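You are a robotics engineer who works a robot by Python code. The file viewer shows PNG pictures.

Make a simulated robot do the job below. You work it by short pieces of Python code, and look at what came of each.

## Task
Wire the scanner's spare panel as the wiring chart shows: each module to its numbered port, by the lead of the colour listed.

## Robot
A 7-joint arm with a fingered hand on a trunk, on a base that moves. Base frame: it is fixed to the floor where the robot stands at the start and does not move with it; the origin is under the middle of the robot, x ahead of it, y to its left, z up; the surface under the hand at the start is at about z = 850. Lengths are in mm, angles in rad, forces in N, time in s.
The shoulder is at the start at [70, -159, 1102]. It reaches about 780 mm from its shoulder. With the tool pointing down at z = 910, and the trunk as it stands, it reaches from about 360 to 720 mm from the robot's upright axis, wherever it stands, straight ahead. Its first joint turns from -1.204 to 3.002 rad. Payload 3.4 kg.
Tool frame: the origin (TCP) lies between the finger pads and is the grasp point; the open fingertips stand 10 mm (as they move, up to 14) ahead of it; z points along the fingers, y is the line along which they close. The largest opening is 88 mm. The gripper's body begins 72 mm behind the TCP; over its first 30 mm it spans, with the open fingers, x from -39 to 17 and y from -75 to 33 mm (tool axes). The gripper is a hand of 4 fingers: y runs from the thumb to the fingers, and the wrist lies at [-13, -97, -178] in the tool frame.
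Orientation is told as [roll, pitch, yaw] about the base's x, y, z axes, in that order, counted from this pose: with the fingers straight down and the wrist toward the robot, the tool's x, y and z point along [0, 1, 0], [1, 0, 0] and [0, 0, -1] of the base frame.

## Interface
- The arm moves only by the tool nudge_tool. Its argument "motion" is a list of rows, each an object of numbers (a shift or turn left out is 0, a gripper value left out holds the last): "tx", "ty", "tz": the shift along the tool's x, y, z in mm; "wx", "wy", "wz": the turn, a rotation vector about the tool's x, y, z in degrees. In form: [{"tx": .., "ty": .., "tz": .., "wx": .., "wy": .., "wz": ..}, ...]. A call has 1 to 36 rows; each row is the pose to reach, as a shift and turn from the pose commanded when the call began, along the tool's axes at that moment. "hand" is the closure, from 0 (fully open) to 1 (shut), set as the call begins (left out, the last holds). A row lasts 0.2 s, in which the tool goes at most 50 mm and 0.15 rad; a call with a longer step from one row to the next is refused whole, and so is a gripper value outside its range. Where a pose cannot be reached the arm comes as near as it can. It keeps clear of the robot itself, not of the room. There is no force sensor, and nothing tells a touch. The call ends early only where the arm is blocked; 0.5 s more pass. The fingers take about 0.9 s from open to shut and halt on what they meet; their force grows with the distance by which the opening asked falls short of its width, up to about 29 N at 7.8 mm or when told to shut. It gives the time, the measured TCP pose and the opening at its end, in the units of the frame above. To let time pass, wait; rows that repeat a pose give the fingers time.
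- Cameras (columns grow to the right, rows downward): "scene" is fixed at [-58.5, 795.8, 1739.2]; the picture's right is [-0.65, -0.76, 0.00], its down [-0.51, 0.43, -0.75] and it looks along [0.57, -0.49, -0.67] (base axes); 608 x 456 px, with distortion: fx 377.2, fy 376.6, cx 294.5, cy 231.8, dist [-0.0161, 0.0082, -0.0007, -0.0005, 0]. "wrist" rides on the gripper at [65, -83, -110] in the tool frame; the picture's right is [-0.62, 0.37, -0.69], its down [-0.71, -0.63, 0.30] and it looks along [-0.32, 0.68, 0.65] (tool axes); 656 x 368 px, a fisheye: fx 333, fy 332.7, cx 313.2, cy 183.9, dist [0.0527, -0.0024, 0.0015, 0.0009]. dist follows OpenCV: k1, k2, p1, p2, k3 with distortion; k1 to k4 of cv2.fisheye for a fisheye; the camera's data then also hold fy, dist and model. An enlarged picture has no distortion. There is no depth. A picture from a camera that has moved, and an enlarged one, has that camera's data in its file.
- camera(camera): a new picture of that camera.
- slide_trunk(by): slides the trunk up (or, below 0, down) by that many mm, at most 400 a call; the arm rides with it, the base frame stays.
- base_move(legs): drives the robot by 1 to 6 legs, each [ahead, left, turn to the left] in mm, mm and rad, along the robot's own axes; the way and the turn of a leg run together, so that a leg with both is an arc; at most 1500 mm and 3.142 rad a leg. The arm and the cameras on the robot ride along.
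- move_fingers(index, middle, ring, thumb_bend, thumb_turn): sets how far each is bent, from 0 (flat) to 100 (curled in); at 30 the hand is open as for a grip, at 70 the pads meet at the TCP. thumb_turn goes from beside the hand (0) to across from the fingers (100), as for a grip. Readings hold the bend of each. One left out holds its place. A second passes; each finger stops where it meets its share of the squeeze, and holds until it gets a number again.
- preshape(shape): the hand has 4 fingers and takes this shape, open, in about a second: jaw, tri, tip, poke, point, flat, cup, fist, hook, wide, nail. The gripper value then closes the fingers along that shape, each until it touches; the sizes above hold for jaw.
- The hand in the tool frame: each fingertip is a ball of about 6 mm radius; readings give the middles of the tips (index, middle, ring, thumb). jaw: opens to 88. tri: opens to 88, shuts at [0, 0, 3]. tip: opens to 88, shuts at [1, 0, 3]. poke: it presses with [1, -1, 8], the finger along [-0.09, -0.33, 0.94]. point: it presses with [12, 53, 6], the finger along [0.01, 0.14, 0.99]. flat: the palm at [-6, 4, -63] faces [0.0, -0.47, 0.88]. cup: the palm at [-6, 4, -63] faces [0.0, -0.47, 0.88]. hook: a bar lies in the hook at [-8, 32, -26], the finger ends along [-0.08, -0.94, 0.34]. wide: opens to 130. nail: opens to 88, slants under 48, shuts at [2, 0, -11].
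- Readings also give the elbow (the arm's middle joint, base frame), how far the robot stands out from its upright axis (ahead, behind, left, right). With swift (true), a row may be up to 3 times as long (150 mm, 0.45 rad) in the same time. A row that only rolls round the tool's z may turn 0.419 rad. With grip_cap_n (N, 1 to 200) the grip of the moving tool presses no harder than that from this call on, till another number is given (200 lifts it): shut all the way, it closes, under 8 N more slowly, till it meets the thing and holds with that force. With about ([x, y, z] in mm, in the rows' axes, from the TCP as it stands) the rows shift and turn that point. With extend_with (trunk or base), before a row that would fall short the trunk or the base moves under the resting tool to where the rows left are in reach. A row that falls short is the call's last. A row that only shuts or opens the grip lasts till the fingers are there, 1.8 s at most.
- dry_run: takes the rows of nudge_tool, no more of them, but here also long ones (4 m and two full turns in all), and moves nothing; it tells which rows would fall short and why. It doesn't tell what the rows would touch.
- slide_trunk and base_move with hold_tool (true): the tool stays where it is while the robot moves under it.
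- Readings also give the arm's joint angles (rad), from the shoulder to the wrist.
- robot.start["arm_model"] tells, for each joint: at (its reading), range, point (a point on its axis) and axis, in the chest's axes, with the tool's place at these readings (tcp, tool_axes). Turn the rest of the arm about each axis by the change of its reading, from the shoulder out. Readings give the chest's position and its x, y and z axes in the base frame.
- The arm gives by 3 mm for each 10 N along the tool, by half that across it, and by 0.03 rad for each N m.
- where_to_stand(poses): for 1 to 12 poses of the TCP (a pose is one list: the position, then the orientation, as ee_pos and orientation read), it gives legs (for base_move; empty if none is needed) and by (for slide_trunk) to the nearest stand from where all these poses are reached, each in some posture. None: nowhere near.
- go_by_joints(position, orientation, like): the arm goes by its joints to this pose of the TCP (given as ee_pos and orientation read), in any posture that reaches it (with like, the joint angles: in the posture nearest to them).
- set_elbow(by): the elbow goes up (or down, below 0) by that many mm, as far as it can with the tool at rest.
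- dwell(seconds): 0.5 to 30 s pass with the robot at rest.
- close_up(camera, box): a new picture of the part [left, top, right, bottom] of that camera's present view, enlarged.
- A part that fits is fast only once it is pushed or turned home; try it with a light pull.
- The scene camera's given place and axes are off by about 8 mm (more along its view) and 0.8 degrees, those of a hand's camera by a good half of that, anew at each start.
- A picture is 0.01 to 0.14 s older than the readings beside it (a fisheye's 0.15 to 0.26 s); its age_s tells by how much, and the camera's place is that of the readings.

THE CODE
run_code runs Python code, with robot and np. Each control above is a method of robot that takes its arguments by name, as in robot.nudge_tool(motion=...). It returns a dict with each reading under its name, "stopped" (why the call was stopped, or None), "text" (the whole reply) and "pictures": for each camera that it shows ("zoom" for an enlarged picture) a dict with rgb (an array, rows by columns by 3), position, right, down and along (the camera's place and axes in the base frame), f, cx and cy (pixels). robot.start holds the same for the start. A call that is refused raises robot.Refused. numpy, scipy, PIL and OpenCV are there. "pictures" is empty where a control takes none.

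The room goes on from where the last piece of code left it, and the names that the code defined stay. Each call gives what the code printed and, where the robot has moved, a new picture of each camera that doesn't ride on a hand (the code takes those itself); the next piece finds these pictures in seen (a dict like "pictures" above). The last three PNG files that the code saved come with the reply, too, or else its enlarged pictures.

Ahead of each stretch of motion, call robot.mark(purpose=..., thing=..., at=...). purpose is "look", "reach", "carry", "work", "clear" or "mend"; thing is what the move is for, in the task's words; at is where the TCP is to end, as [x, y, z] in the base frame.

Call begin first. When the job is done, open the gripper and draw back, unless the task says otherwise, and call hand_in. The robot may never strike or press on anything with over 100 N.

Request:
begin()

```text
The code runs in /workdir/runs/start0.
t: 0.0
ee_pos: [540.8, -97.7, 1143.6]
orientation: [0.002, 0.0, 0.0]
finger_gap: 87.5
shape: jaw
bend: [30.0, 30.0, 30.0, 30.0, 97.0]
fingertips: [[4.4, 49.1, 2.4], [-8.7, 50.1, 3.1], [-23.2, 49.4, -0.6], [0.0, -50.4, 0.9]]
joint angles: [2.536, 0.609, 0.97, 1.621, 1.834, 1.159, -2.265]
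elbow: [219.0, -298.9, 1290.1]
trunk travel left (down, up): [-725.0, 115.0]
robot x, y, heading: [3.6, -2.2, -0.003]
stands out: [605.0, 225.0, 226.0, 378.0]
chest position: [-0.1, -0.4, 1101.7]
chest axes: [[1.0, 0.0, -0.0006], [0.0, 1.0, 0.0011], [0.0006, -0.0011, 1.0]]
at 0 s; pictures: scene
```

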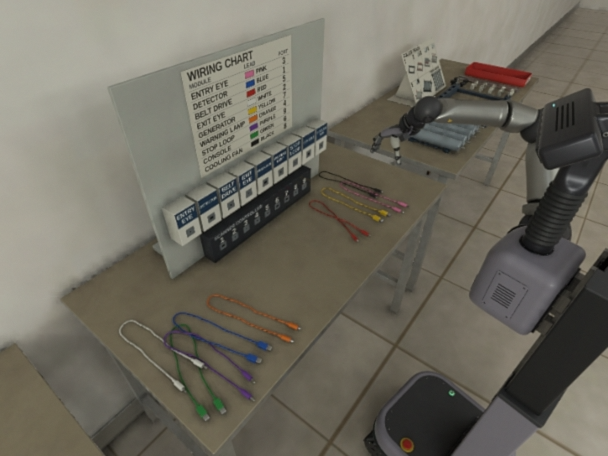

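```python
from PIL import Image
import cv2
def save(p,name):
    Image.fromarray(np.asarray(p['rgb']).astype(np.uint8)).save(name)
print(robot.start.keys())
print(robot.start['arm_model'])
z=robot.close_up(camera='scene',box=[170,25,320,180]); print(z['text']); save(z['pictures']['zoom'],'a.png')
z=robot.close_up(camera='scene',box=[150,110,340,270]); save(z['pictures']['zoom'],'b.png')
w=robot.camera(camera='wrist'); save(w['pictures']['wrist'],'c.png'); print(w['text'])
print({k:v for k,v in w['pictures']['wrist'].items() if k!='rgb'})
print({k:v for k,v in z['pictures']['zoom'].items() if k!='rgb'})
```

```text
dict_keys(['stopped', 'text', 't', 'ee_pos', 'orientation', 'finger_gap', 'shape', 'bend', 'fingertips', 'joint angles', 'elbow', 'trunk travel left (down, up)', 'robot x, y, heading', 'stands out', 'chest position', 'chest axes', 'pictures', 'arm_model'])
{'at': [2.53631, 0.60929, 0.9697, 1.62071, 1.83382, 1.15838, -2.26474], 'range': [[-1.15192, 2.96706], [-0.40143, 2.56563], [-2.56563, 2.56563], [0.03491, 2.51327], [-2.86234, 2.86234], [-2.00713, 2.00713], [-3.00197, 3.00197]], 'point': [[69.4, -91.0, 0.4], [69.4, -157.6, 0.5], [108.5, -205.6, 57.1], [220.7, -298.2, 191.2], [301.4, -247.7, 213.6], [442.4, -107.7, 220.0], [475.5, -107.8, 176.1]], 'axis': [[0.0, -1.0, 0.0011], [0.8226, -0.0006, -0.5686], [0.4662, -0.5716, 0.6752], [-0.4945, 0.4645, 0.7347], [0.7094, 0.7041, 0.0323], [-0.6135, 0.6394, -0.4634], [0.6022, -0.0008, -0.7983]], 'slides': [False, False, False, False, False, False, False], 'tcp': [539.4, -95.3, 42.2], 'tool_axes': [[0.0002, 1.0, -0.0008], [1.0, -0.0002, 0.0005], [0.0005, -0.0008, -1.0]]}
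2.91 times; it has an f, cx and cy of its own
taken
{'position': array([ 457.3,  -33.1, 1252.5]), 'right': array([ 0.3688, -0.6215,  0.6912]), 'down': array([-0.6309, -0.7134, -0.3049]), 'along': array([ 0.6826, -0.3237, -0.6552]), 'f': 333.0, 'cx': 313.2, 'cy': 183.9, 'fy': 332.7, 'dist': array([ 0.0527, -0.0024,  0.0015,  0.0009]), 'model': 'fisheye', 'age_s': 0.236}
{'position': array([ -58.5,  795.8, 1739.2]), 'right': array([-0.6498, -0.7601,  0.    ]), 'down': array([-0.5054,  0.4321, -0.7469]), 'along': array([ 0.5677, -0.4853, -0.665 ]), 'f': 1066.8, 'cx': 444.3, 'cy': 345.7, 'age_s': 0.099}
at 0 s; pictures: a.png, b.png, c.png
```

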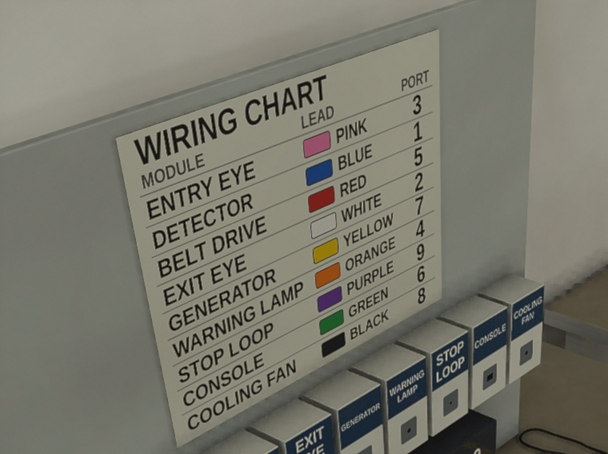

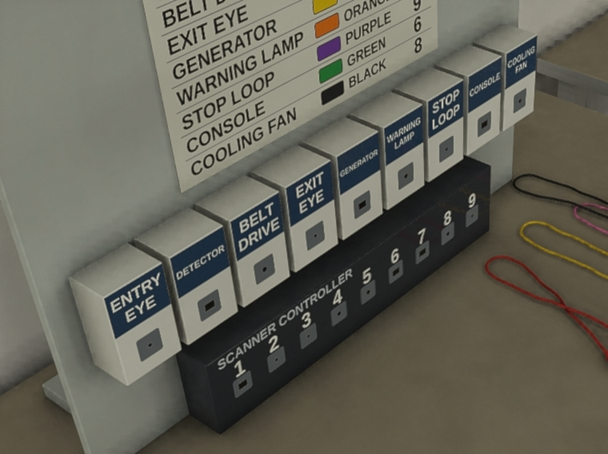

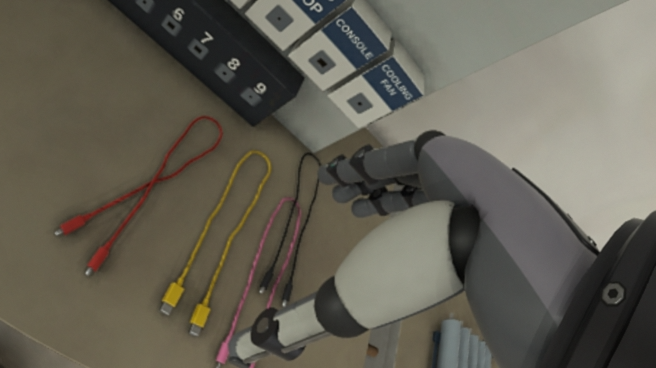

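```python
z=robot.close_up(camera='scene',box=[105,280,315,435]); save(z['pictures']['zoom'],'a.png'); zL=z['pictures']['zoom']
z=robot.close_up(camera='scene',box=[300,160,420,250]); save(z['pictures']['zoom'],'b.png'); zR=z['pictures']['zoom']
z=robot.close_up(camera='scene',box=[160,180,260,255]); save(z['pictures']['zoom'],'c.png')
```

```text
at 0 s; pictures: a.png, b.png, c.png
```

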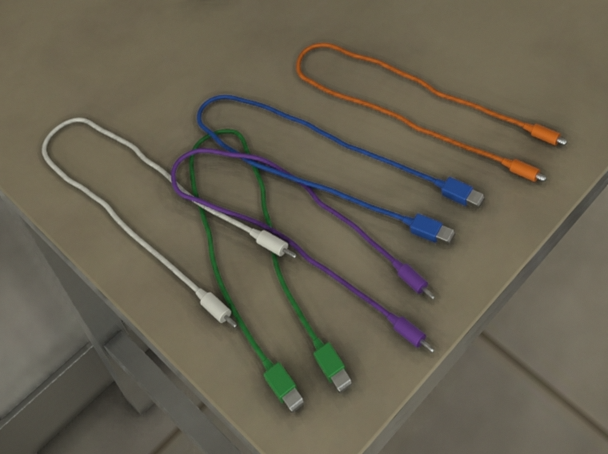

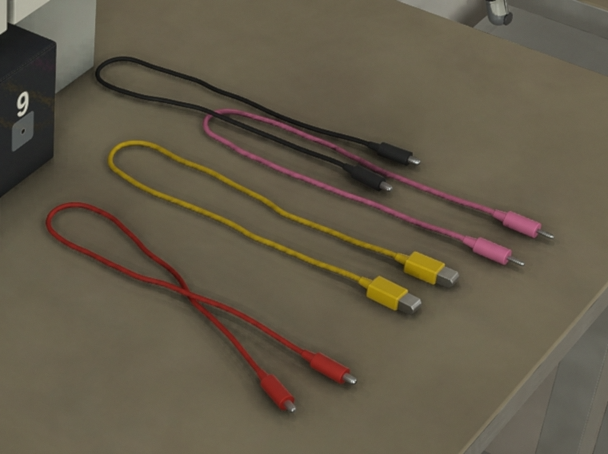

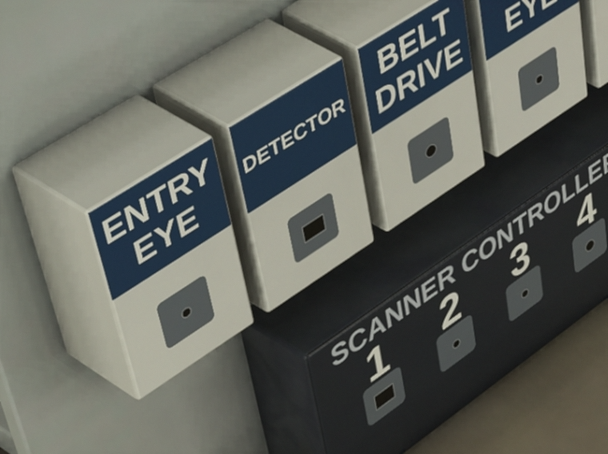

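```python
z=robot.close_up(camera='wrist',box=[40,200,240,345]); save(z['pictures']['zoom'],'a.png'); print(z['text'])
z=robot.close_up(camera='wrist',box=[130,0,290,120]); save(z['pictures']['zoom'],'b.png')
z=robot.close_up(camera='wrist',box=[240,0,420,130]); save(z['pictures']['zoom'],'c.png')
```

```text
2.21 times; it has an f, cx and cy of its own
at 0 s; pictures: a.png, b.png, c.png
```

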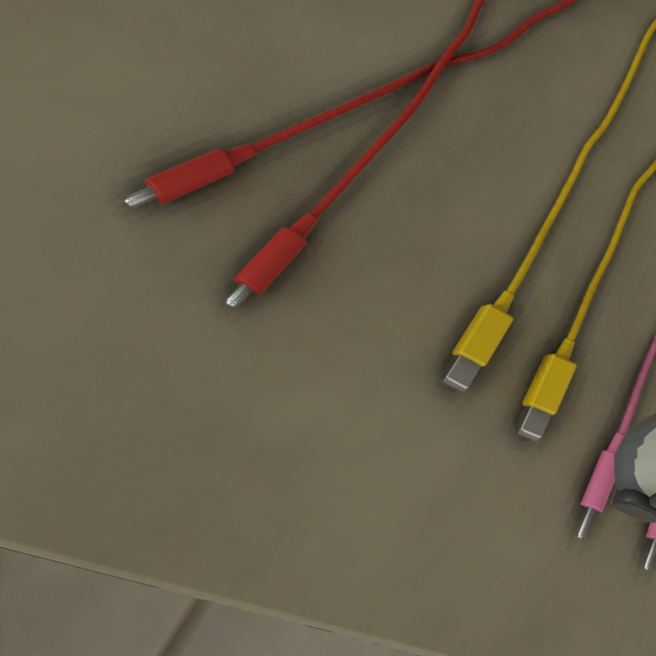

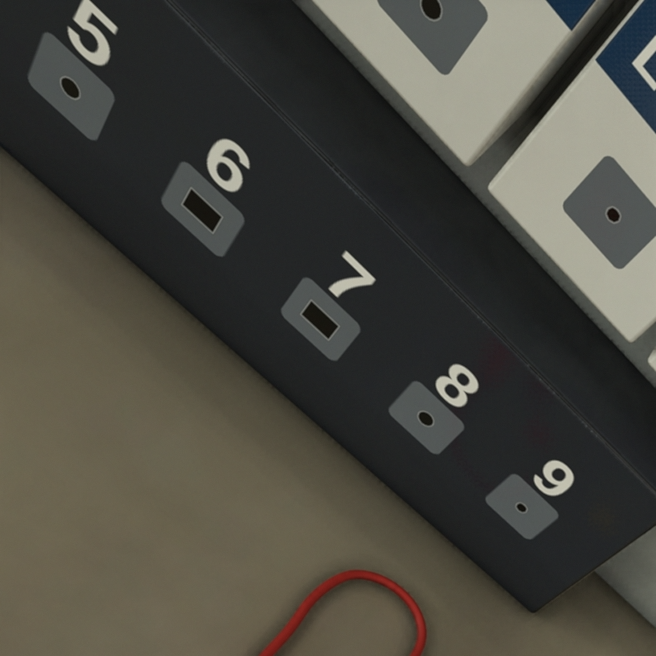

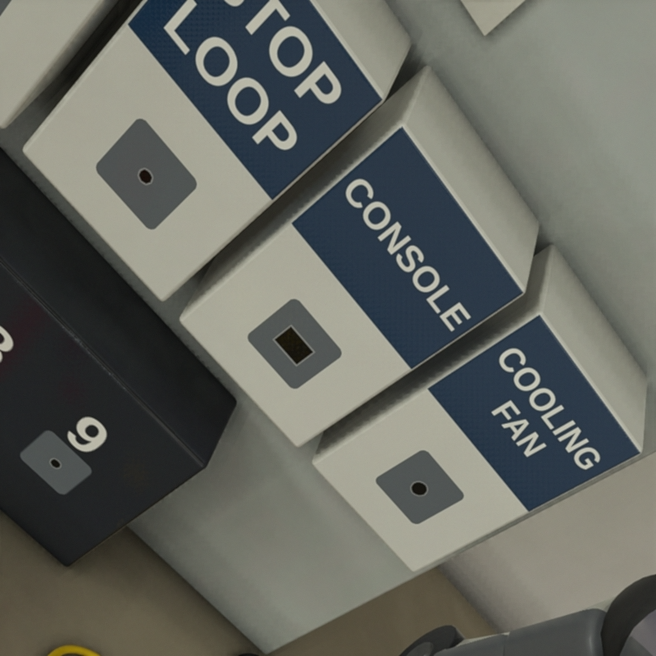

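```python
from scipy.spatial.transform import Rotation as Rot
from scipy.optimize import least_squares
np.set_printoptions(precision=2,suppress=True,linewidth=160)
def ray(p,u,v):
    if p.get('model')=='fisheye':
        K=np.array([[p['f'],0,p['cx']],[0,p['fy'],p['cy']],[0,0,1]])
        x,y=cv2.fisheye.undistortPoints(np.array([[[u,v]]],float),K,np.array(p['dist'],float))[0,0]
    elif 'dist' in p:
        K=np.array([[p['f'],0,p['cx']],[0,p['fy'],p['cy']],[0,0,1]])
        x,y=cv2.undistortPoints(np.array([[[u,v]]],float),K,np.array(p['dist'],float))[0,0]
    else:
        x,y=(u-p['cx'])/p['f'],(v-p['cy'])/p['f']
    d=x*np.array(p['right'])+y*np.array(p['down'])+np.array(p['along'])
    return np.array(p['position'],float),d/np.linalg.norm(d)
def proj(p,X):
    X=np.atleast_2d(X)-np.array(p['position'])
    c=np.stack([X@p['right'],X@p['down'],X@p['along']],1)
    if p.get('model')=='fisheye':
        r=np.hypot(c[:,0],c[:,1]);th=np.arctan2(r,c[:,2]);k=p['dist']
        td=th*(1+k[0]*th**2+k[1]*th**4+k[2]*th**6+k[3]*th**8)
        return np.stack([p['cx']+p['f']*td*c[:,0]/r,p['cy']+p['fy']*td*c[:,1]/r],1)
    if 'dist' in p:
        K=np.array([[p['f'],0,p['cx']],[0,p['fy'],p['cy']],[0,0,1]])
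        return cv2.projectPoints(c,np.zeros(3),np.zeros(3),K,np.array(p['dist'],float))[0][:,0]
    return np.stack([p['cx']+p['f']*c[:,0]/c[:,2],p['cy']+p['f']*c[:,1]/c[:,2]],1)
def tri(rays):
    A=np.zeros((3,3));b=np.zeros(3)
    for o,d in rays:
        M=np.eye(3)-np.outer(d,d);A+=M;b+=M@o
    X=np.linalg.solve(A,b)
    return X,[float(np.linalg.norm(np.cross(X-o,d))) for o,d in rays]
def onz(r,z):
    o,d=r;return o+d*(z-o[2])/d[2]
def zoom(cam,box): return robot.close_up(camera=cam,box=[float(b) for b in box])['pictures']['zoom']
S0=robot.camera(camera='scene')['pictures']['scene']; W0=w['pictures']['wrist']
sA=zoom('scene',[240,135,340,210]); save(sA,'a.png')
sB=zoom('scene',[210,180,311,256]); save(sB,'b.png')
wA=zoom('wrist',[130,0,290,120]); wB=zoom('wrist',[240,0,420,130]); wC=zoom('wrist',[40,200,240,345])
print({k:v for k,v in wA.items() if k!='rgb'}, wA['rgb'].shape)
print({k:v for k,v in sA.items() if k!='rgb'}, sA['rgb'].shape)
print({k:v for k,v in S0.items() if k!='rgb'})
```

```text
{'position': array([ 457.3,  -33.1, 1252.5]), 'right': array([ 0.37, -0.62,  0.69]), 'down': array([-0.63, -0.71, -0.3 ]), 'along': array([ 0.68, -0.32, -0.66]), 'f': 1100.7, 'cx': 733.5, 'cy': 803.4, 'age_s': 0.236} (656, 656, 3)
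{'position': array([ -58.5,  795.8, 1739.2]), 'right': array([-0.65, -0.76,  0.  ]), 'down': array([-0.51,  0.43, -0.75]), 'along': array([ 0.57, -0.49, -0.67]), 'f': 2279.3, 'cx': 330.9, 'cy': 586.1, 'age_s': 0.099} (454, 608, 3)
{'position': array([ -58.5,  795.8, 1739.2]), 'right': array([-0.65, -0.76,  0.  ]), 'down': array([-0.51,  0.43, -0.75]), 'along': array([ 0.57, -0.49, -0.67]), 'f': 377.2, 'cx': 294.5, 'cy': 231.8, 'fy': 376.6, 'dist': array([-0.02,  0.01, -0.  , -0.  ,  0.  ]), 'model': 'radial', 'age_s': 0.099}
at 0 s; pictures: a.png, b.png
```

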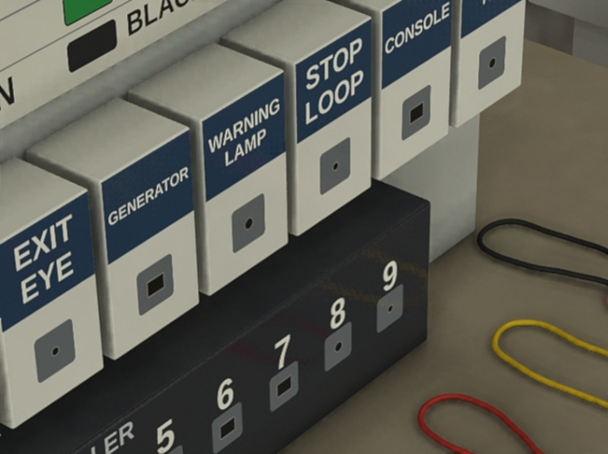

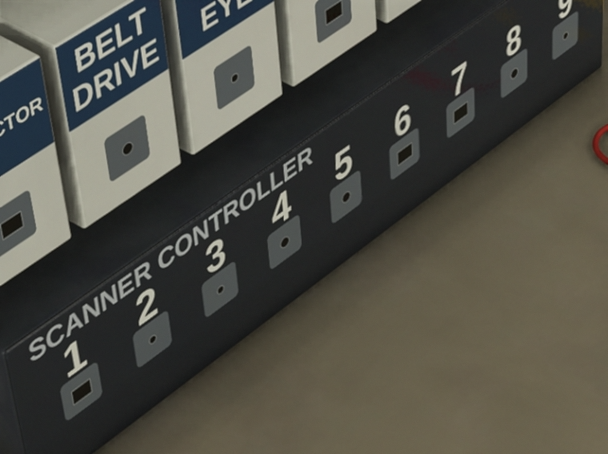

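```python
sR=zoom('scene',[300,160,420,250])
pairs={'p5':((sB,346,197.5),(wA,70,87.5)),'p6':((sB,405,153),(wA,202.5,210)),'p7':((sB,461,111.5),(wA,320,319)),'p8':((sB,514,73),(wA,426,418)),'p9':((sB,565.5,35.5),(wA,521,508)),
'm6':((sA,248.5,223.5),(wA,431,8)),'m7':((sA,335.5,166),(wB,145.5,176)),'m8':((sA,416.5,113),(wB,294,344.5)),'m9':((sA,492,63),(wB,419,488.5)),
'redA':((sR,293,410),(wC,128,202)),'redB':((sR,354,381),(wC,230,303)),'pinkA':((sR,523,264),(wC,580,537)),'pinkB':((sR,553,237),(wC,648,568)),
'corner':((sA,428,339),(wA,536,611))}
for k,v in pairs.items():
    X,e=tri([ray(*a) for a in v]);print(k,X,np.round(e,1))
for n,uv in dict(c1=(60,299),c2=(213,453),c3=(447,180),c4=(333,136)).items(): print(n,onz(ray(S0,*uv),850))
zL=zoom('scene',[105,280,315,435])
for n,uv in dict(o1=(565,143),o2=(544,179),b1=(482,201),b2=(452,238),pu1=(434,299),pu2=(433,351),w1=(296,256),w2=(235,327),g1=(345,388),g2=(297,407)).items(): print(n,onz(ray(zL,*uv),855))
```

```text
p5 [814.65 180.02 887.78] [4.4 4.4]
p6 [825.67 125.38 887.44] [4. 4.]
p7 [836.81  70.98 886.59] [3.9 3.9]
p8 [849.07  16.1  884.24] [3.9 3.9]
p9 [860.83 -39.38 882.23] [3.7 3.7]
m6 [ 831.44   99.38 1021.55] [4.8 4.8]
m7 [ 848.02   18.43 1020.53] [4.9 4.9]
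m8 [ 864.99  -63.   1019.08] [5.3 5.3]
m9 [ 883.19 -145.88 1016.73] [5.4 5.4]
redA [524.46   6.51 843.49] [0.8 0.8]
redB [516.73 -49.18 842.81] [1.5 1.5]
pinkA [ 521.32 -251.07  840.77] [3.6 3.6]
pinkB [ 527.49 -297.1   840.11] [3.9 3.9]
corner [871.08 -83.36 832.78] [4.5 4.5]
c1 [923.72 870.41 850.  ]
c2 [271.07 743.64 850.  ]
c3 [ 532.89 -553.85  850.  ]
c4 [1121.09 -464.36  850.  ]
o1 [381.75 398.86 855.  ]
o2 [365.19 439.08 855.  ]
b1 [384.51 496.48 855.  ]
b2 [373.   538.95 855.  ]
pu1 [338.09 583.91 855.  ]
pu2 [303.06 610.38 855.  ]
w1 [447.61 652.35 855.  ]
w2 [425.61 723.21 855.  ]
g1 [324.63 680.74 855.  ]
g2 [336.73 717.21 855.  ]
at 0 s; pictures: 017_zoom.png, 018_zoom.png
```

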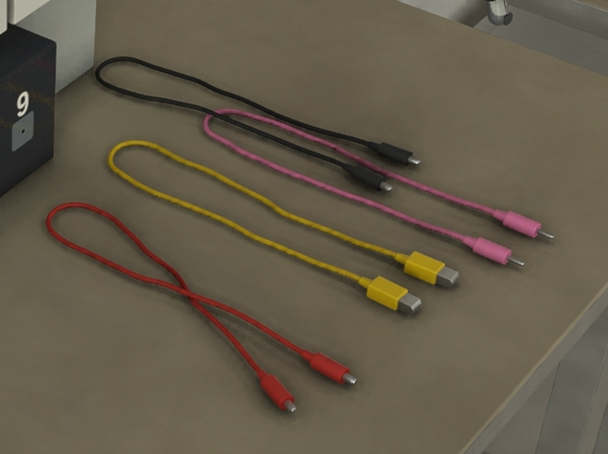

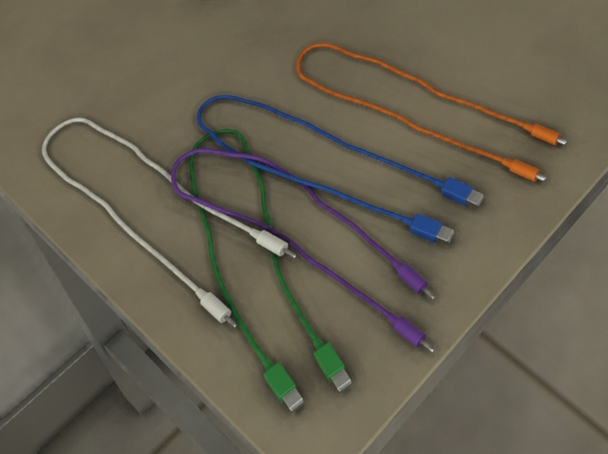

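```python
import time
h=zoom('scene',[360,90,460,170]); save(h,'a.png')
h2=zoom('scene',[400,60,608,340]); save(h2,'b.png')
l=zoom('scene',[145,305,245,380]); save(l,'c.png')
R0=np.array([[0,1,0],[1,0,0],[0,0,-1]],float).T
def Rof(o): return Rot.from_euler('xyz',o).as_matrix()@R0
st=robot.start
Rt=Rof(st['orientation']); pt=np.array(st['ee_pos'])
for n,q in dict(tcp=[0,0,0],cam=[65,-83,-110],wrist=[-13,-97,-178],idx=[4.4,49.1,2.4],th=[0,-50.4,.9]).items(): print(n,proj(h,pt+Rt@np.array(q)))
for n,a,b in [('redbody',(150,192),(230,160)),('redpin',(128,202),(150,192)),('redrelief',(230,160),(255,149)),('ybody',(468,358),(496,312)),('ywidth',(454,351),(483,366)),('ypin',(456,384),(468,360)),('pinkbody',(592,507),(612,453)),('pinkpin',(580,537),(592,507)),('redw',(184,163),(195,189))]:
    print(n,np.linalg.norm(onz(ray(wC,*a),848)-onz(ray(wC,*b),848)))
```

```text
tcp [[176.95 359.58]]
cam [[265.19 267.78]]
wrist [[419.54  95.83]]
idx [[102.38 332.21]]
th [[250.79 397.35]]
redbody 28.58797579946921
redpin 7.419635526806433
redrelief 9.989656929695752
ybody 24.62365009253301
ywidth 16.60216343603091
ypin 11.583200563437444
pinkbody 26.138626587222166
pinkpin 13.780031286083346
redw 12.030035088804029
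at 0 s; pictures: a.png, b.png, c.png
```

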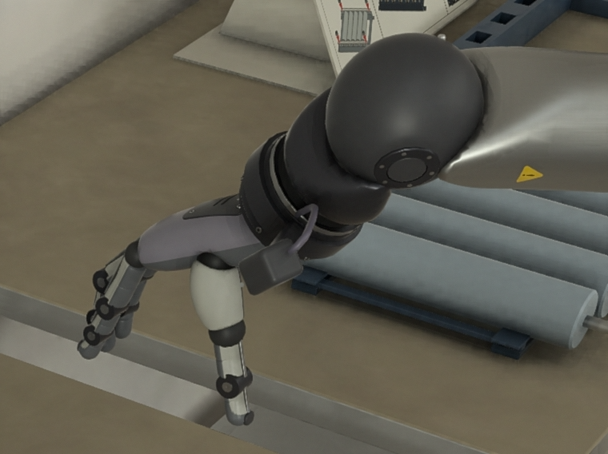

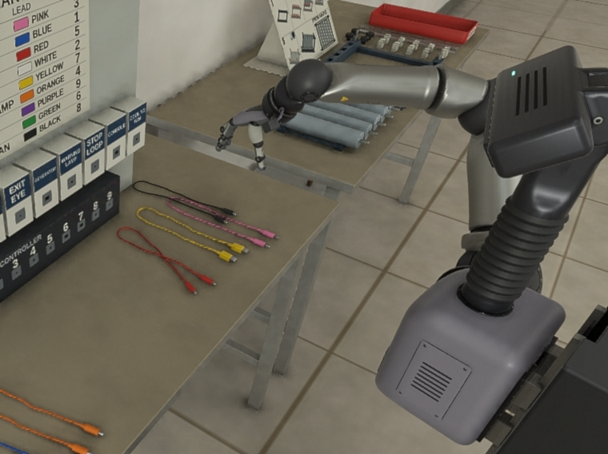

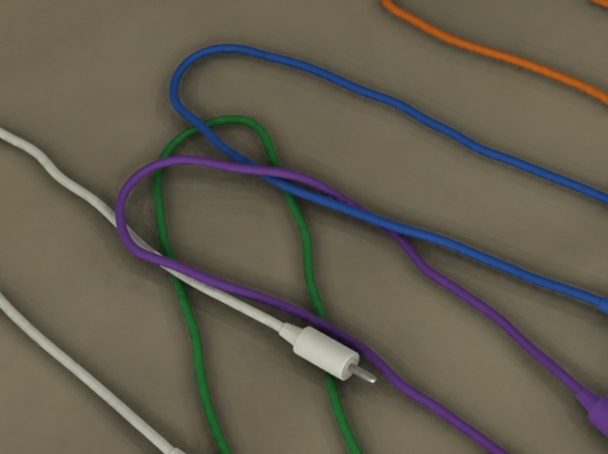

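```python
AM=robot.start['arm_model']
Q0=np.array(AM['at']);RNG=np.array(AM['range']);PTS=np.array(AM['point']);AX=np.array(AM['axis']);AX/=np.linalg.norm(AX,axis=1)[:,None]
TCP0=np.array(AM['tcp']);RT0=np.array(AM['tool_axes']).T
def rodr(a,t):
    K=np.array([[0,-a[2],a[1]],[a[2],0,-a[0]],[-a[1],a[0],0]]);return np.eye(3)+np.sin(t)*K+(1-np.cos(t))*K@K
def fk(q,full=False):
    R=np.eye(3);t=np.zeros(3);ps=[];ax=[]
    for i in range(7):
        ps.append(R@PTS[i]+t);ax.append(R@AX[i])
        Ri=rodr(AX[i],q[i]-Q0[i]); t=t+R@(PTS[i]-Ri@PTS[i]); R=R@Ri
    p=R@TCP0+t
    if full: return p,R@RT0,np.array(ps),np.array(ax)
    return p,R@RT0
def Rz(a): return rodr([0,0,1],a)
def ik(p,R,q,iters=60,center=0.1):
    q=np.array(q,float);mid=RNG.mean(1);hw=(RNG[:,1]-RNG[:,0])/2
    for it in range(iters):
        pc,Rc,ps,ax=fk(q,True)
        e=np.r_[(p-pc)/200,Rot.from_matrix(R@Rc.T).as_rotvec()]
        J=np.vstack([np.cross(ax,pc-ps).T/200,ax.T])
        Ji=J.T@np.linalg.inv(J@J.T+1e-3*np.eye(6))
        dq=Ji@e
        if it<iters-8: dq+=(np.eye(7)-Ji@J)@(-center*((q-mid)/hw)**3*3)
        n=np.abs(dq).max()
        if n>0.3:dq*=0.3/n
        q=np.clip(q+dq,RNG[:,0]+.02,RNG[:,1]-.02)
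    pc,Rc=fk(q)
    return q,np.linalg.norm(p-pc)+200*np.linalg.norm(Rot.from_matrix(R@Rc.T).as_rotvec())
PSI=np.radians(11.5)
def Rgrip(head,th):
    # plug points horizontally along heading 'head'; tool tilted by th
    d=np.array([np.cos(head),np.sin(head),0]);up=np.array([0,0,1.])
    x=np.cos(th)*d+np.sin(th)*up; z=np.sin(th)*d-np.cos(th)*up
    return np.stack([x,np.cross(z,x),z],1)
def oriof(R): return Rot.from_matrix(R@R0.T).as_euler('xyz')
TH=np.radians(31)
rng=np.random.default_rng(0)
def sols(p,R,n=30):
    out=[]
    for i in range(n):
        q,e=ik(p,R,rng.uniform(RNG[:,0],RNG[:,1]))
        if e<1 and not any(np.abs(q-o).max()<.4 for o in out): out.append(q)
    return out
for name,p,hd in [('pick',[540-200,-150-150,845-1150],np.pi),('ins',[815-200,13-150,892-1150],0),('insM',[815-200,13-150,1020-1150],0)]:
    print(name)
    for q in sols(np.array(p,float),Rgrip(hd,TH)):
        print(q,'elbow',fk(q,True)[2][3],'margin',np.minimum(q-RNG[:,0],RNG[:,1]-q).min().round(2))
```

```text
pick
[ 1.86  1.12  0.59  1.42 -0.56 -1.39 -1.57] elbow [ 207.72 -401.75   17.57] margin 0.61
[ 1.8   0.11 -0.7   1.42 -2.25  1.57  0.62] elbow [ 342.99 -207.32   41.96] margin 0.44
[1.49 1.24 1.14 1.42 2.35 1.51 1.71] elbow [ 184.16 -413.4   -20.22] margin 0.5
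ins
[ 1.86  0.23  0.71  1.41  1.27  1.29 -0.12] elbow [ 340.19 -204.04   60.09] margin 0.63
insM
[ 2.12  0.31  0.81  1.49  1.4   1.42 -0.31] elbow [ 311.86 -223.73  126.49] margin 0.58
[ 2.4  -0.26  0.11  1.49 -0.95 -0.83  2.68] elbow [272.55 -82.73 179.82] margin 0.14
at 0 s; pictures: none, as the robot has not moved
```

```python
RP=Rz(PSI)   # panel axes u,v,z -> base
def P2B(p): return RP@np.array(p,float)
def B2P(p): return RP.T@np.array(p,float)
LOG=[]; VIEWS=[]
cur=robot.start
def upd(r):
    global cur
    cur=r; LOG.append({k:v for k,v in r.items() if k not in('pictures',)})
    if r['stopped']: print('STOPPED',r['stopped'])
    return r
def pose(): return np.array(cur['ee_pos'],float),Rof(cur['orientation'])
def show():
    p,R=pose();print('t',cur['t'],'P',B2P(p),'ori',cur['orientation'],'gap',cur['finger_gap'],'q',np.array(cur['joint angles']),'base',cur['robot x, y, heading'])
def base_to(u,v,head=PSI,hold=False):
    x,y,h=cur['robot x, y, heading']; t=P2B([u,v,0]); d=Rz(-h)@np.array([t[0]-x,t[1]-y,0]); a=head-h
    if abs(a)>1e-4: d=Rz(-a/2)@d*(a/2)/np.sin(a/2)
    kw=dict(hold_tool=True) if hold else {}
    return upd(robot.base_move(legs=[[float(d[0]),float(d[1]),float(a)]],**kw))
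def mosaic(scale=4):
    # tiles of enlarged wrist pictures covering the whole view
    T=[]
    for y0 in (0,184):
        for x0 in (0,157,315,472):
            T.append(zoom('wrist',[x0,y0,x0+184,y0+184]))
    return T
def view(tag,tiles=True):
    W=robot.camera(camera='wrist')['pictures']['wrist']
    V=dict(tag=tag,W=W,tiles=mosaic() if tiles else [],rd={k:v for k,v in cur.items() if k!='pictures'})
    VIEWS.append(V); return V
V0=view('start')
print([(t['f'],t['cx'],t['cy']) for t in V0['tiles']])
robot.mark(purpose='reach',thing='red lead',at=[540,-45,845])
r=base_to(200,40); print(r['text'])
V1=view('afterbase'); save(V1['W'],'a.png')
```

```text
[(631.5, 911.8, 595.8), (1007.1, 559.8, 655.4), (975.0, -5.4, 655.2), (541.8, -276.4, 578.0), (631.3, 911.6, 59.5), (1007.1, 559.8, -0.6), (974.3, -5.4, -0.2), (541.4, -276.2, 77.3)]
t: 2.2
ee_pos: [734.2, 98.4, 1142.7]
orientation: [0.001, 0.001, 0.206]
finger_gap: 87.5
shape: jaw
bend: [30.0, 30.0, 30.0, 30.0, 97.0]
fingertips: [[4.4, 49.1, 2.4], [-8.7, 50.1, 3.1], [-23.2, 49.4, -0.6], [0.0, -50.4, 0.9]]
joint angles: [2.536, 0.609, 0.97, 1.621, 1.834, 1.159, -2.265]
elbow: [465.1, -164.5, 1292.7]
trunk travel left (down, up): [-725.0, 115.0]
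robot x, y, heading: [184.7, 83.7, 0.207]
stands out: [604.0, 254.0, 249.0, 378.0]
chest position: [186.6, 81.8, 1101.6]
chest axes: [[0.9788, 0.2048, -0.0002], [-0.2048, 0.9788, 0.0012], [0.0005, -0.0011, 1.0]]
at 2 s; pictures: scene, a.png
```

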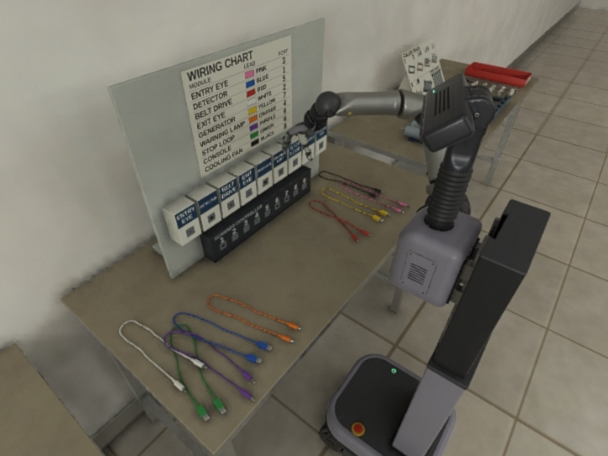

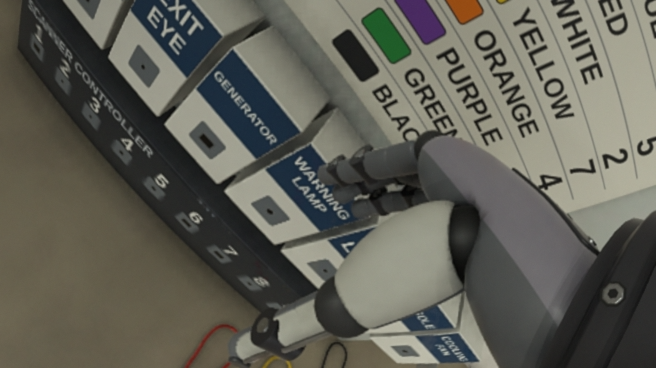

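```python
# nominal socket model in the panel frame (u,v,z)
SOCK={}
for i in range(9):
    SOCK['p%d'%(i+1)]=np.array([835,14+55.8*(4-i),886.]); SOCK['m%d'%(i+1)]=np.array([835,14+83*(4-i),1020.])
def zoom_at(X,W,half=45,cam='wrist'):
    u,v=proj(W,X)[0]; H,Wd=W['rgb'].shape[:2]
    if not(0<=u<Wd and 0<=v<H): return None
    x0=min(max(u-half,0),Wd-2*half); y0=min(max(v-half,0),H-2*half)
    return zoom(cam,[x0,y0,x0+2*half,y0+2*half])
def rectify(p,C,e1,e2,hw,hh,res):
    a=np.arange(-hw,hw+1e-6,res);b=np.arange(-hh,hh+1e-6,res)
    X=C+a[None,:,None]*e1+b[:,None,None]*e2
    uv=proj(p,X.reshape(-1,3)).reshape(len(b),len(a),2).astype(np.float32)
    return cv2.remap(np.asarray(p['rgb']).astype(np.uint8),uv[...,0],uv[...,1],cv2.INTER_LINEAR)
def sockzooms(V,half=45):
    V['z']={}
    for k,X in SOCK.items():
        z=zoom_at(P2B(X),V['W'],half)
        if z is not None: V['z'][k]=z
sockzooms(V1)
def sheet(ims,n,name=None):
    h=max(i.shape[0] for i in ims);w_=max(i.shape[1] for i in ims)
    rows=(len(ims)+n-1)//n;S=np.zeros((rows*h,n*w_,3),np.uint8)
    for j,i in enumerate(ims): S[j//n*h:j//n*h+i.shape[0],j%n*w_:j%n*w_+i.shape[1]]=i
    if name: Image.fromarray(S).save(name)
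    return S
E1=P2B([0,-1,0]);E2=np.array([0,0,-1.])
ims=[]
for k,z in V1['z'].items():
    im=rectify(z,P2B(SOCK[k]),E1,E2,30,30,0.25).copy(); cv2.putText(im,k,(2,14),0,.5,(255,255,0)); ims.append(im)
sheet(ims,5,'a.png')
save(V1['z']['m5'],'b.png'); save(V1['z']['p5'],'c.png'); print([(k,z['f']) for k,z in V1['z'].items()])
```

```text
[('p1', 1005.7), ('p2', 1188.0), ('p3', 1448.1), ('p4', 1713.3), ('m4', 1618.9), ('p5', 1947.4), ('m5', 2109.7), ('p6', 2065.1), ('m6', 2349.3), ('p7', 2146.6), ('m7', 2280.0), ('p8', 2153.0), ('m8', 2042.1), ('p9', 2100.6), ('m9', 1882.4)]
at 2 s; pictures: a.png, b.png, c.png
```

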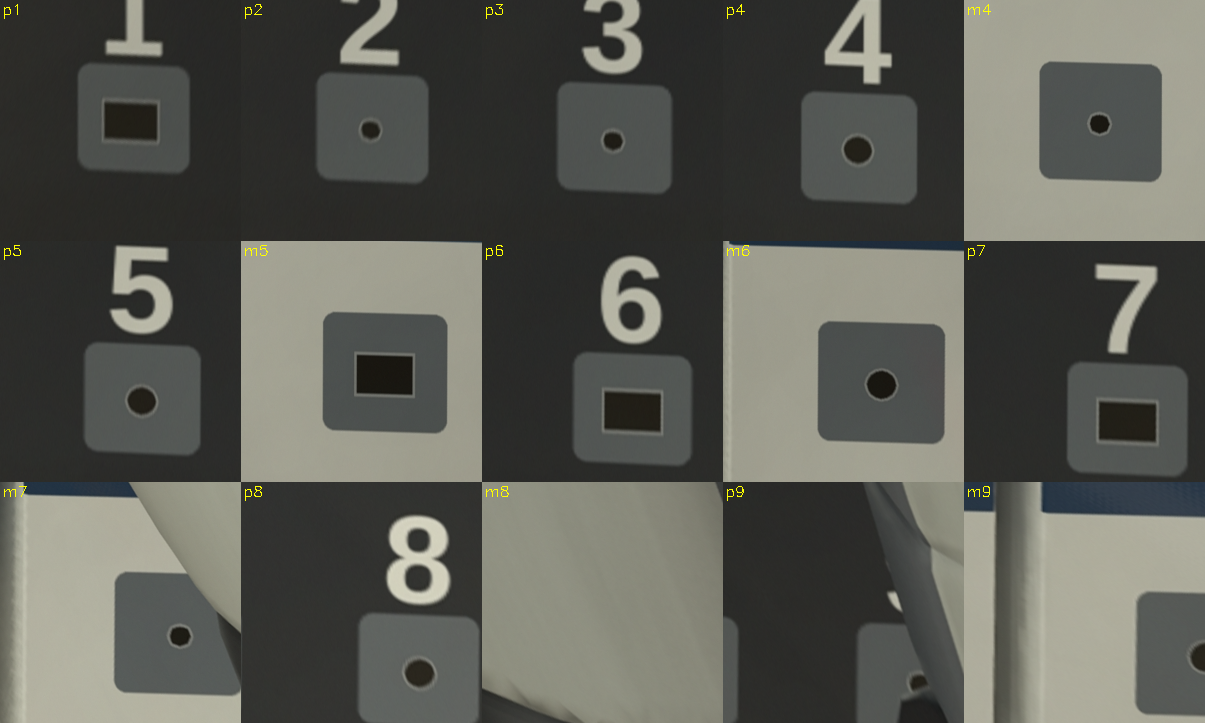

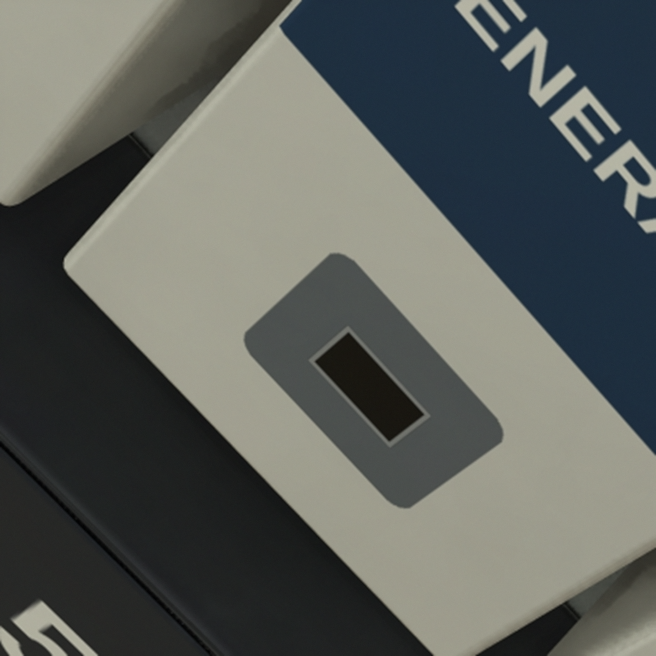

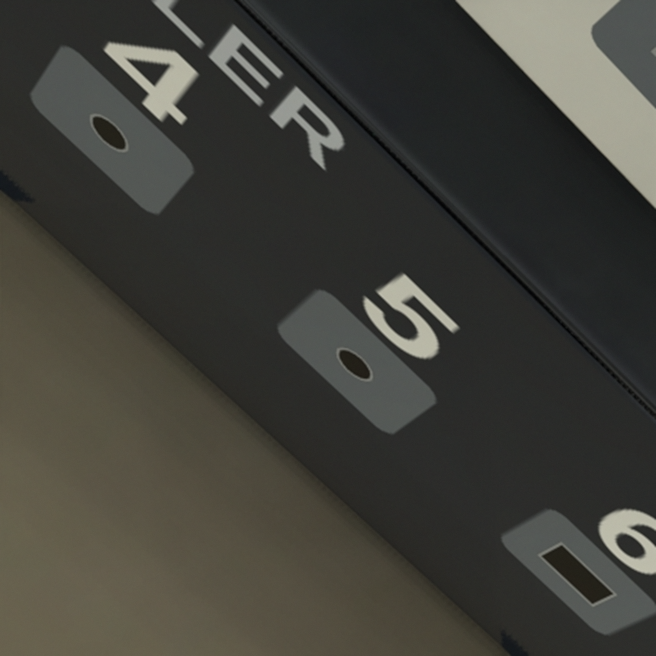

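```python
from scipy.spatial.transform import RotationSpline, Slerp
from scipy.interpolate import PchipInterpolator, CubicSpline
def plan(wps,vmax=42,wmax=0.135,start=None,ease=2.0):
    p0,R0_=start if start is not None else pose()
    ps=[p0]+[np.array(w_[0],float) for w_ in wps]; Rs=[R0_]+[w_[1] for w_ in wps]
    seg=[max(np.linalg.norm(ps[i+1]-ps[i])/vmax,np.linalg.norm(Rot.from_matrix(Rs[i].T@Rs[i+1]).as_rotvec())/wmax,1e-3) for i in range(len(wps))]
    s=np.r_[0,np.cumsum(seg)]
    fp=PchipInterpolator(s,np.array(ps)) if len(wps)>1 else (lambda t: ps[0]+(np.atleast_1d(t)[:,None]/s[-1])*(ps[1]-ps[0]))
    fr=Slerp(s,Rot.from_matrix(np.array(Rs)))
    t=np.linspace(0,s[-1],400);Pp=fp(t);Rr=fr(t)
    c=np.r_[0,np.cumsum(np.maximum(np.linalg.norm(np.diff(Pp,axis=0),axis=1)/vmax,(Rr[:-1].inv()*Rr[1:]).magnitude()/wmax)+1e-9)]
    n=int(np.ceil(c[-1]+ease)); n=max(n,1)
    if n>36: n=36
    k=np.arange(n)+.5; wgt=np.minimum(1,np.minimum(k,n-k)/max(ease,.5)); cc=np.cumsum(wgt)/wgt.sum()*c[-1]
    tt=np.clip(np.interp(cc,c,t),0,s[-1]);tt[-1]=s[-1]
    return list(zip(fp(tt),fr(tt).as_matrix()))
def rows_of(path,start=None):
    p0,R0_=start if start is not None else pose(); rows=[]
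    for p,R in path:
        d=R0_.T@(p-p0);wv=np.degrees(Rot.from_matrix(R0_.T@R).as_rotvec())
        rows.append(dict(zip(['tx','ty','tz','wx','wy','wz'],[round(float(x),3) for x in np.r_[d,wv]])))
    return rows
def go(wps,dry=False,vmax=42,wmax=0.135,ease=2.0,**kw):
    rows=rows_of(plan(wps,vmax,wmax,ease=ease))
    if dry:
        r=robot.dry_run(motion=rows); print(len(rows),r['text']); return r
    r=upd(robot.nudge_tool(motion=rows,**kw)); 
    p,R=pose(); print(len(rows),'rows; err',B2P(p-wps[-1][0]),np.degrees(Rot.from_matrix(R@wps[-1][1].T).as_rotvec())); show(); return r
def G(head_deg,th=None): return Rgrip(PSI+np.radians(head_deg),TH if th is None else np.radians(th))
wp=[(P2B([690,0,1070]),G(0))]
go(wp,dry=True)
go(wp)
r=upd(robot.preshape(shape='tip')); print(r['text'])
V2=view('ins0'); sockzooms(V2); save(V2['W'],'a.png')
S=robot.camera(camera='scene')['pictures']['scene']
V2['S']=zoom_at(pose()[0]+np.array([-20,0,40]),S,50,'scene'); save(V2['S'],'b.png')
```

```text
15 every row is in reach
fingertips at the last pose, as now bent (base frame): [[691.0, 91.0, 1072.0], [680.0, 88.0, 1064.0], [667.0, 85.0, 1059.0], [667.0, 187.0, 1070.0]]
15 rows; err [ 1.44  1.79 -0.8 ] [ 0.03 -0.17  0.06]
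t 6.2 P [ 691.44    1.79 1069.2 ] ori [0.544, 0.0, -1.369] gap 87.5 q [ 2.6   0.1   0.83  1.81  1.89  1.49 -0.16] base [184.8, 83.8, 0.207]
t: 7.1
ee_pos: [676.9, 138.6, 1069.8]
orientation: [0.544, 0.0, -1.369]
finger_gap: 88.0
shape: tip
bend: [30.0, 92.0, 92.0, 33.0, 97.0]
fingertips: [[1.5, 49.5, 2.0], [-6.6, -2.9, -37.9], [-20.6, -6.7, -42.5], [0.0, -50.4, 0.9]]
joint angles: [2.606, 0.096, 0.827, 1.808, 1.885, 1.492, -0.162]
elbow: [446.0, -29.8, 1334.2]
trunk travel left (down, up): [-725.0, 115.0]
robot x, y, heading: [184.8, 83.8, 0.207]
stands out: [503.0, 254.0, 249.0, 262.0]
chest position: [187.1, 82.9, 1102.2]
chest axes: [[0.9788, 0.2048, -0.0005], [-0.2048, 0.9788, 0.0005], [0.0006, -0.0004, 1.0]]
at 7 s; pictures: scene, a.png, b.png
```

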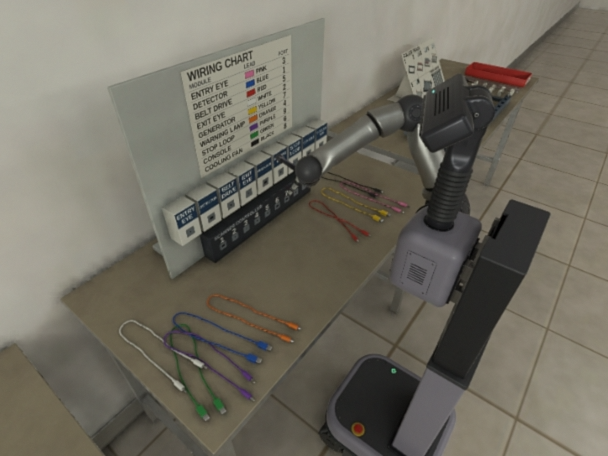

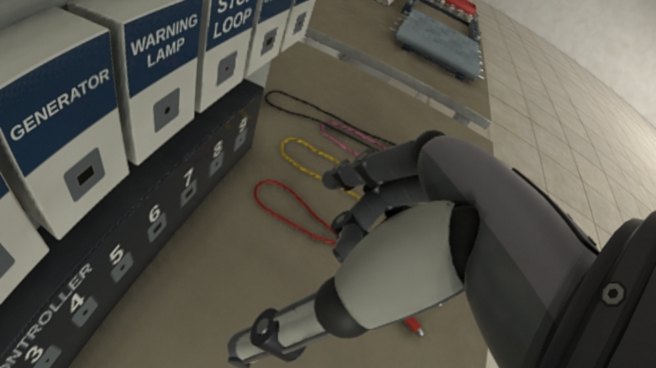

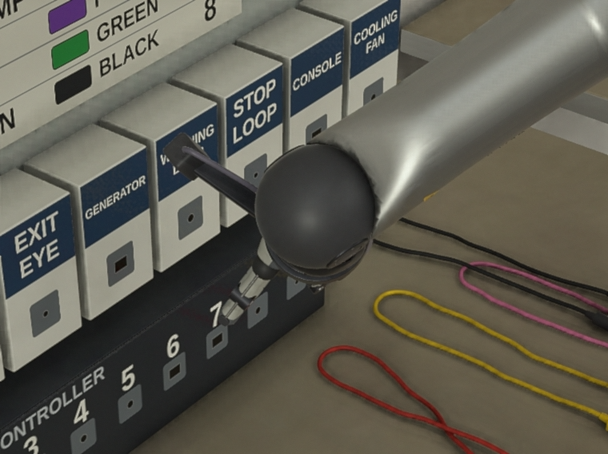

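```python
from scipy.ndimage import map_coordinates, gaussian_filter1d, gaussian_filter
def camR(p):
    M=np.stack([p['right'],p['down'],p['along']],1); U,_,Vt=np.linalg.svd(M); return U@Vt
def withpose(p,C,Rc):
    q=dict(p); q['position']=np.array(C,float); q['right'],q['down'],q['along']=Rc[:,0],Rc[:,1],Rc[:,2]; return q
def gray(p):
    if 'g' not in p: p['g']=np.asarray(p['rgb']).astype(np.float32).mean(2)
    return p['g']
KIND={'p1':'u','p2':'j','p3':'j','p4':'b','p5':'b','p6':'u','p7':'u','p8':'b','p9':'j','m1':'j','m2':'u','m3':'b','m4':'j','m5':'u','m6':'b','m7':'j','m8':'u','m9':'b'}
PM=dict(dp=55.,dm=82.,hm=132.,um=0.,a=15.,vm=0.)   # panel model, origin at port 5
def sock(k,pm=None):
    pm=pm or PM;i=5-int(k[1])
    return np.array([0,i*pm['dp'],0.]) if k[0]=='p' else np.array([pm['um'],i*pm['dm']+pm['vm'],pm['hm']])
ORG=np.array([835.,14,886])
def coarse(z,C,Rc,k,rad=22,res=.25):
    p=withpose(z,C,Rc); n=int(20/res)
    im=rectify(p,sock(k),np.array([0,-1.,0]),np.array([0,0,-1.]),20+rad,20+rad,res).astype(np.float32).mean(2).astype(np.float32)
    a=np.arange(-n,n+1)*res; A,B=np.meshgrid(a,a)
    T=np.where((abs(A)<15)&(abs(B)<15),82.,42. if k[0]=='p' else 160.).astype(np.float32)
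    hole={'u':(abs(A)<7)&(abs(B)<5),'b':np.hypot(A,B)<3.6,'j':np.hypot(A,B)<2.6}[KIND[k]]; T[hole]=25
    M=np.ones_like(T)
    if k[0]=='p': M[B<-15]=0
    s=cv2.matchTemplate(im,T,cv2.TM_CCOEFF_NORMED,mask=M); s=np.nan_to_num(s,posinf=0,neginf=0)
    _,mx,_,loc=cv2.minMaxLoc(s)
    X=sock(k)+np.array([0,-(loc[0]*res-rad),-(loc[1]*res-rad)])
    d=Rc.T@(X-C)
    return mx,d/np.linalg.norm(d),X-sock(k)
def view_guess(V):
    W=V['W']; return RP.T@W['position']-ORG, RP.T@camR(W)
def best_tile(V,X,C,Rc):
    best=None
    for t in list(V.get('z',{}).values())+V['tiles']+V.get('extra',[]):
        uv=proj(withpose(t,C,Rc),X)[0]; H,Wd=t['rgb'].shape[:2]
        if (Rc[:,2]@(X-C))<=0: continue
        m=min(uv[0],uv[1],Wd-uv[0],H-uv[1])/t['f']*np.linalg.norm(X-C)
        sc=min(m,22)*1000+t['f']
        if m>3 and (best is None or sc>best[0]): best=(sc,t)
    return None if best is None else best[1]
V0['extra']=[wA,wB,wC]
for V in VIEWS:
    C,Rc=view_guess(V); V['co']={}
    for k in KIND:
        t=best_tile(V,sock(k),C,Rc)
        if t is None: continue
        mx,d,off=coarse(t,C,Rc,k); print(V['tag'],k,round(mx,2),off)
        if mx>.8: V['co'][k]=d
```

```text
start p3 0.46 [ 0.   -2.75  7.75]
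start p4 0.79 [ 0.  -1.5  8. ]
start p5 0.78 [ 0.   -1.25  6.75]
start p6 0.79 [ 0.  -1.5  5.5]
start p7 0.8 [ 0.  -2.   4.5]
start p8 0.81 [ 0.   -2.75  3.25]
start p9 0.83 [ 0.   -3.75  2.  ]
start m5 0.34 [ 0.   -1.25 11.25]
start m6 0.3 [ 0.   -1.5   9.75]
start m7 0.5 [ 0.  -2.   7.5]
start m8 0.96 [ 0.   -3.25  6.5 ]
start m9 0.96 [ 0.  -5.   5.5]
afterbase p1 0.78 [ 0.    0.5  -0.25]
afterbase p2 0.81 [ 0.   0.  -2.5]
afterbase p3 0.83 [ 0.   -1.25 -5.  ]
afterbase p4 0.84 [ 0.  -3.  -7.5]
afterbase p5 0.86 [  0.    -5.25 -10.  ]
afterbase p6 0.88 [  0.    -8.25 -12.5 ]
afterbase p7 0.89 [  0.   -12.25 -15.  ]
afterbase p8 0.89 [  0.   -16.75 -17.5 ]
afterbase p9 0.35 [  0.    -5.25 -20.  ]
afterbase m3 0.86 [ 0. -1.  4.]
afterbase m4 0.95 [ 0.   -3.    1.75]
afterbase m5 0.95 [ 0.   -5.75 -1.  ]
afterbase m6 0.93 [  0.   -10.5   -3.25]
afterbase m7 0.71 [  0.   -15.25  -5.75]
afterbase m8 0.02 [ 0.   -4.25  6.75]
afterbase m9 0.44 [  0.   -22.   -10.75]
ins0 p3 0.82 [ 0.   -5.25 -1.75]
ins0 p4 0.84 [ 0.  -7.  -3.5]
ins0 p5 0.86 [ 0.   -9.75 -6.  ]
ins0 p6 0.88 [  0.   -13.25  -8.5 ]
ins0 p7 0.88 [  0.   -17.75 -10.5 ]
ins0 p8 0.82 [  0.   -22.   -12.75]
ins0 p9 0.38 [  0.  -22.  -14.5]
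ins0 m4 0.27 [ 0.   15.25  5.25]
ins0 m5 0.94 [ 0.   -9.75  2.75]
ins0 m6 0.92 [  0. -15.   1.]
ins0 m7 0.89 [  0. -22.  -1.]
ins0 m8 0.53 [  0.   -22.    -2.75]
ins0 m9 0.28 [  0.     8.   -13.75]
at 7 s; pictures: none, as the robot has not moved
```

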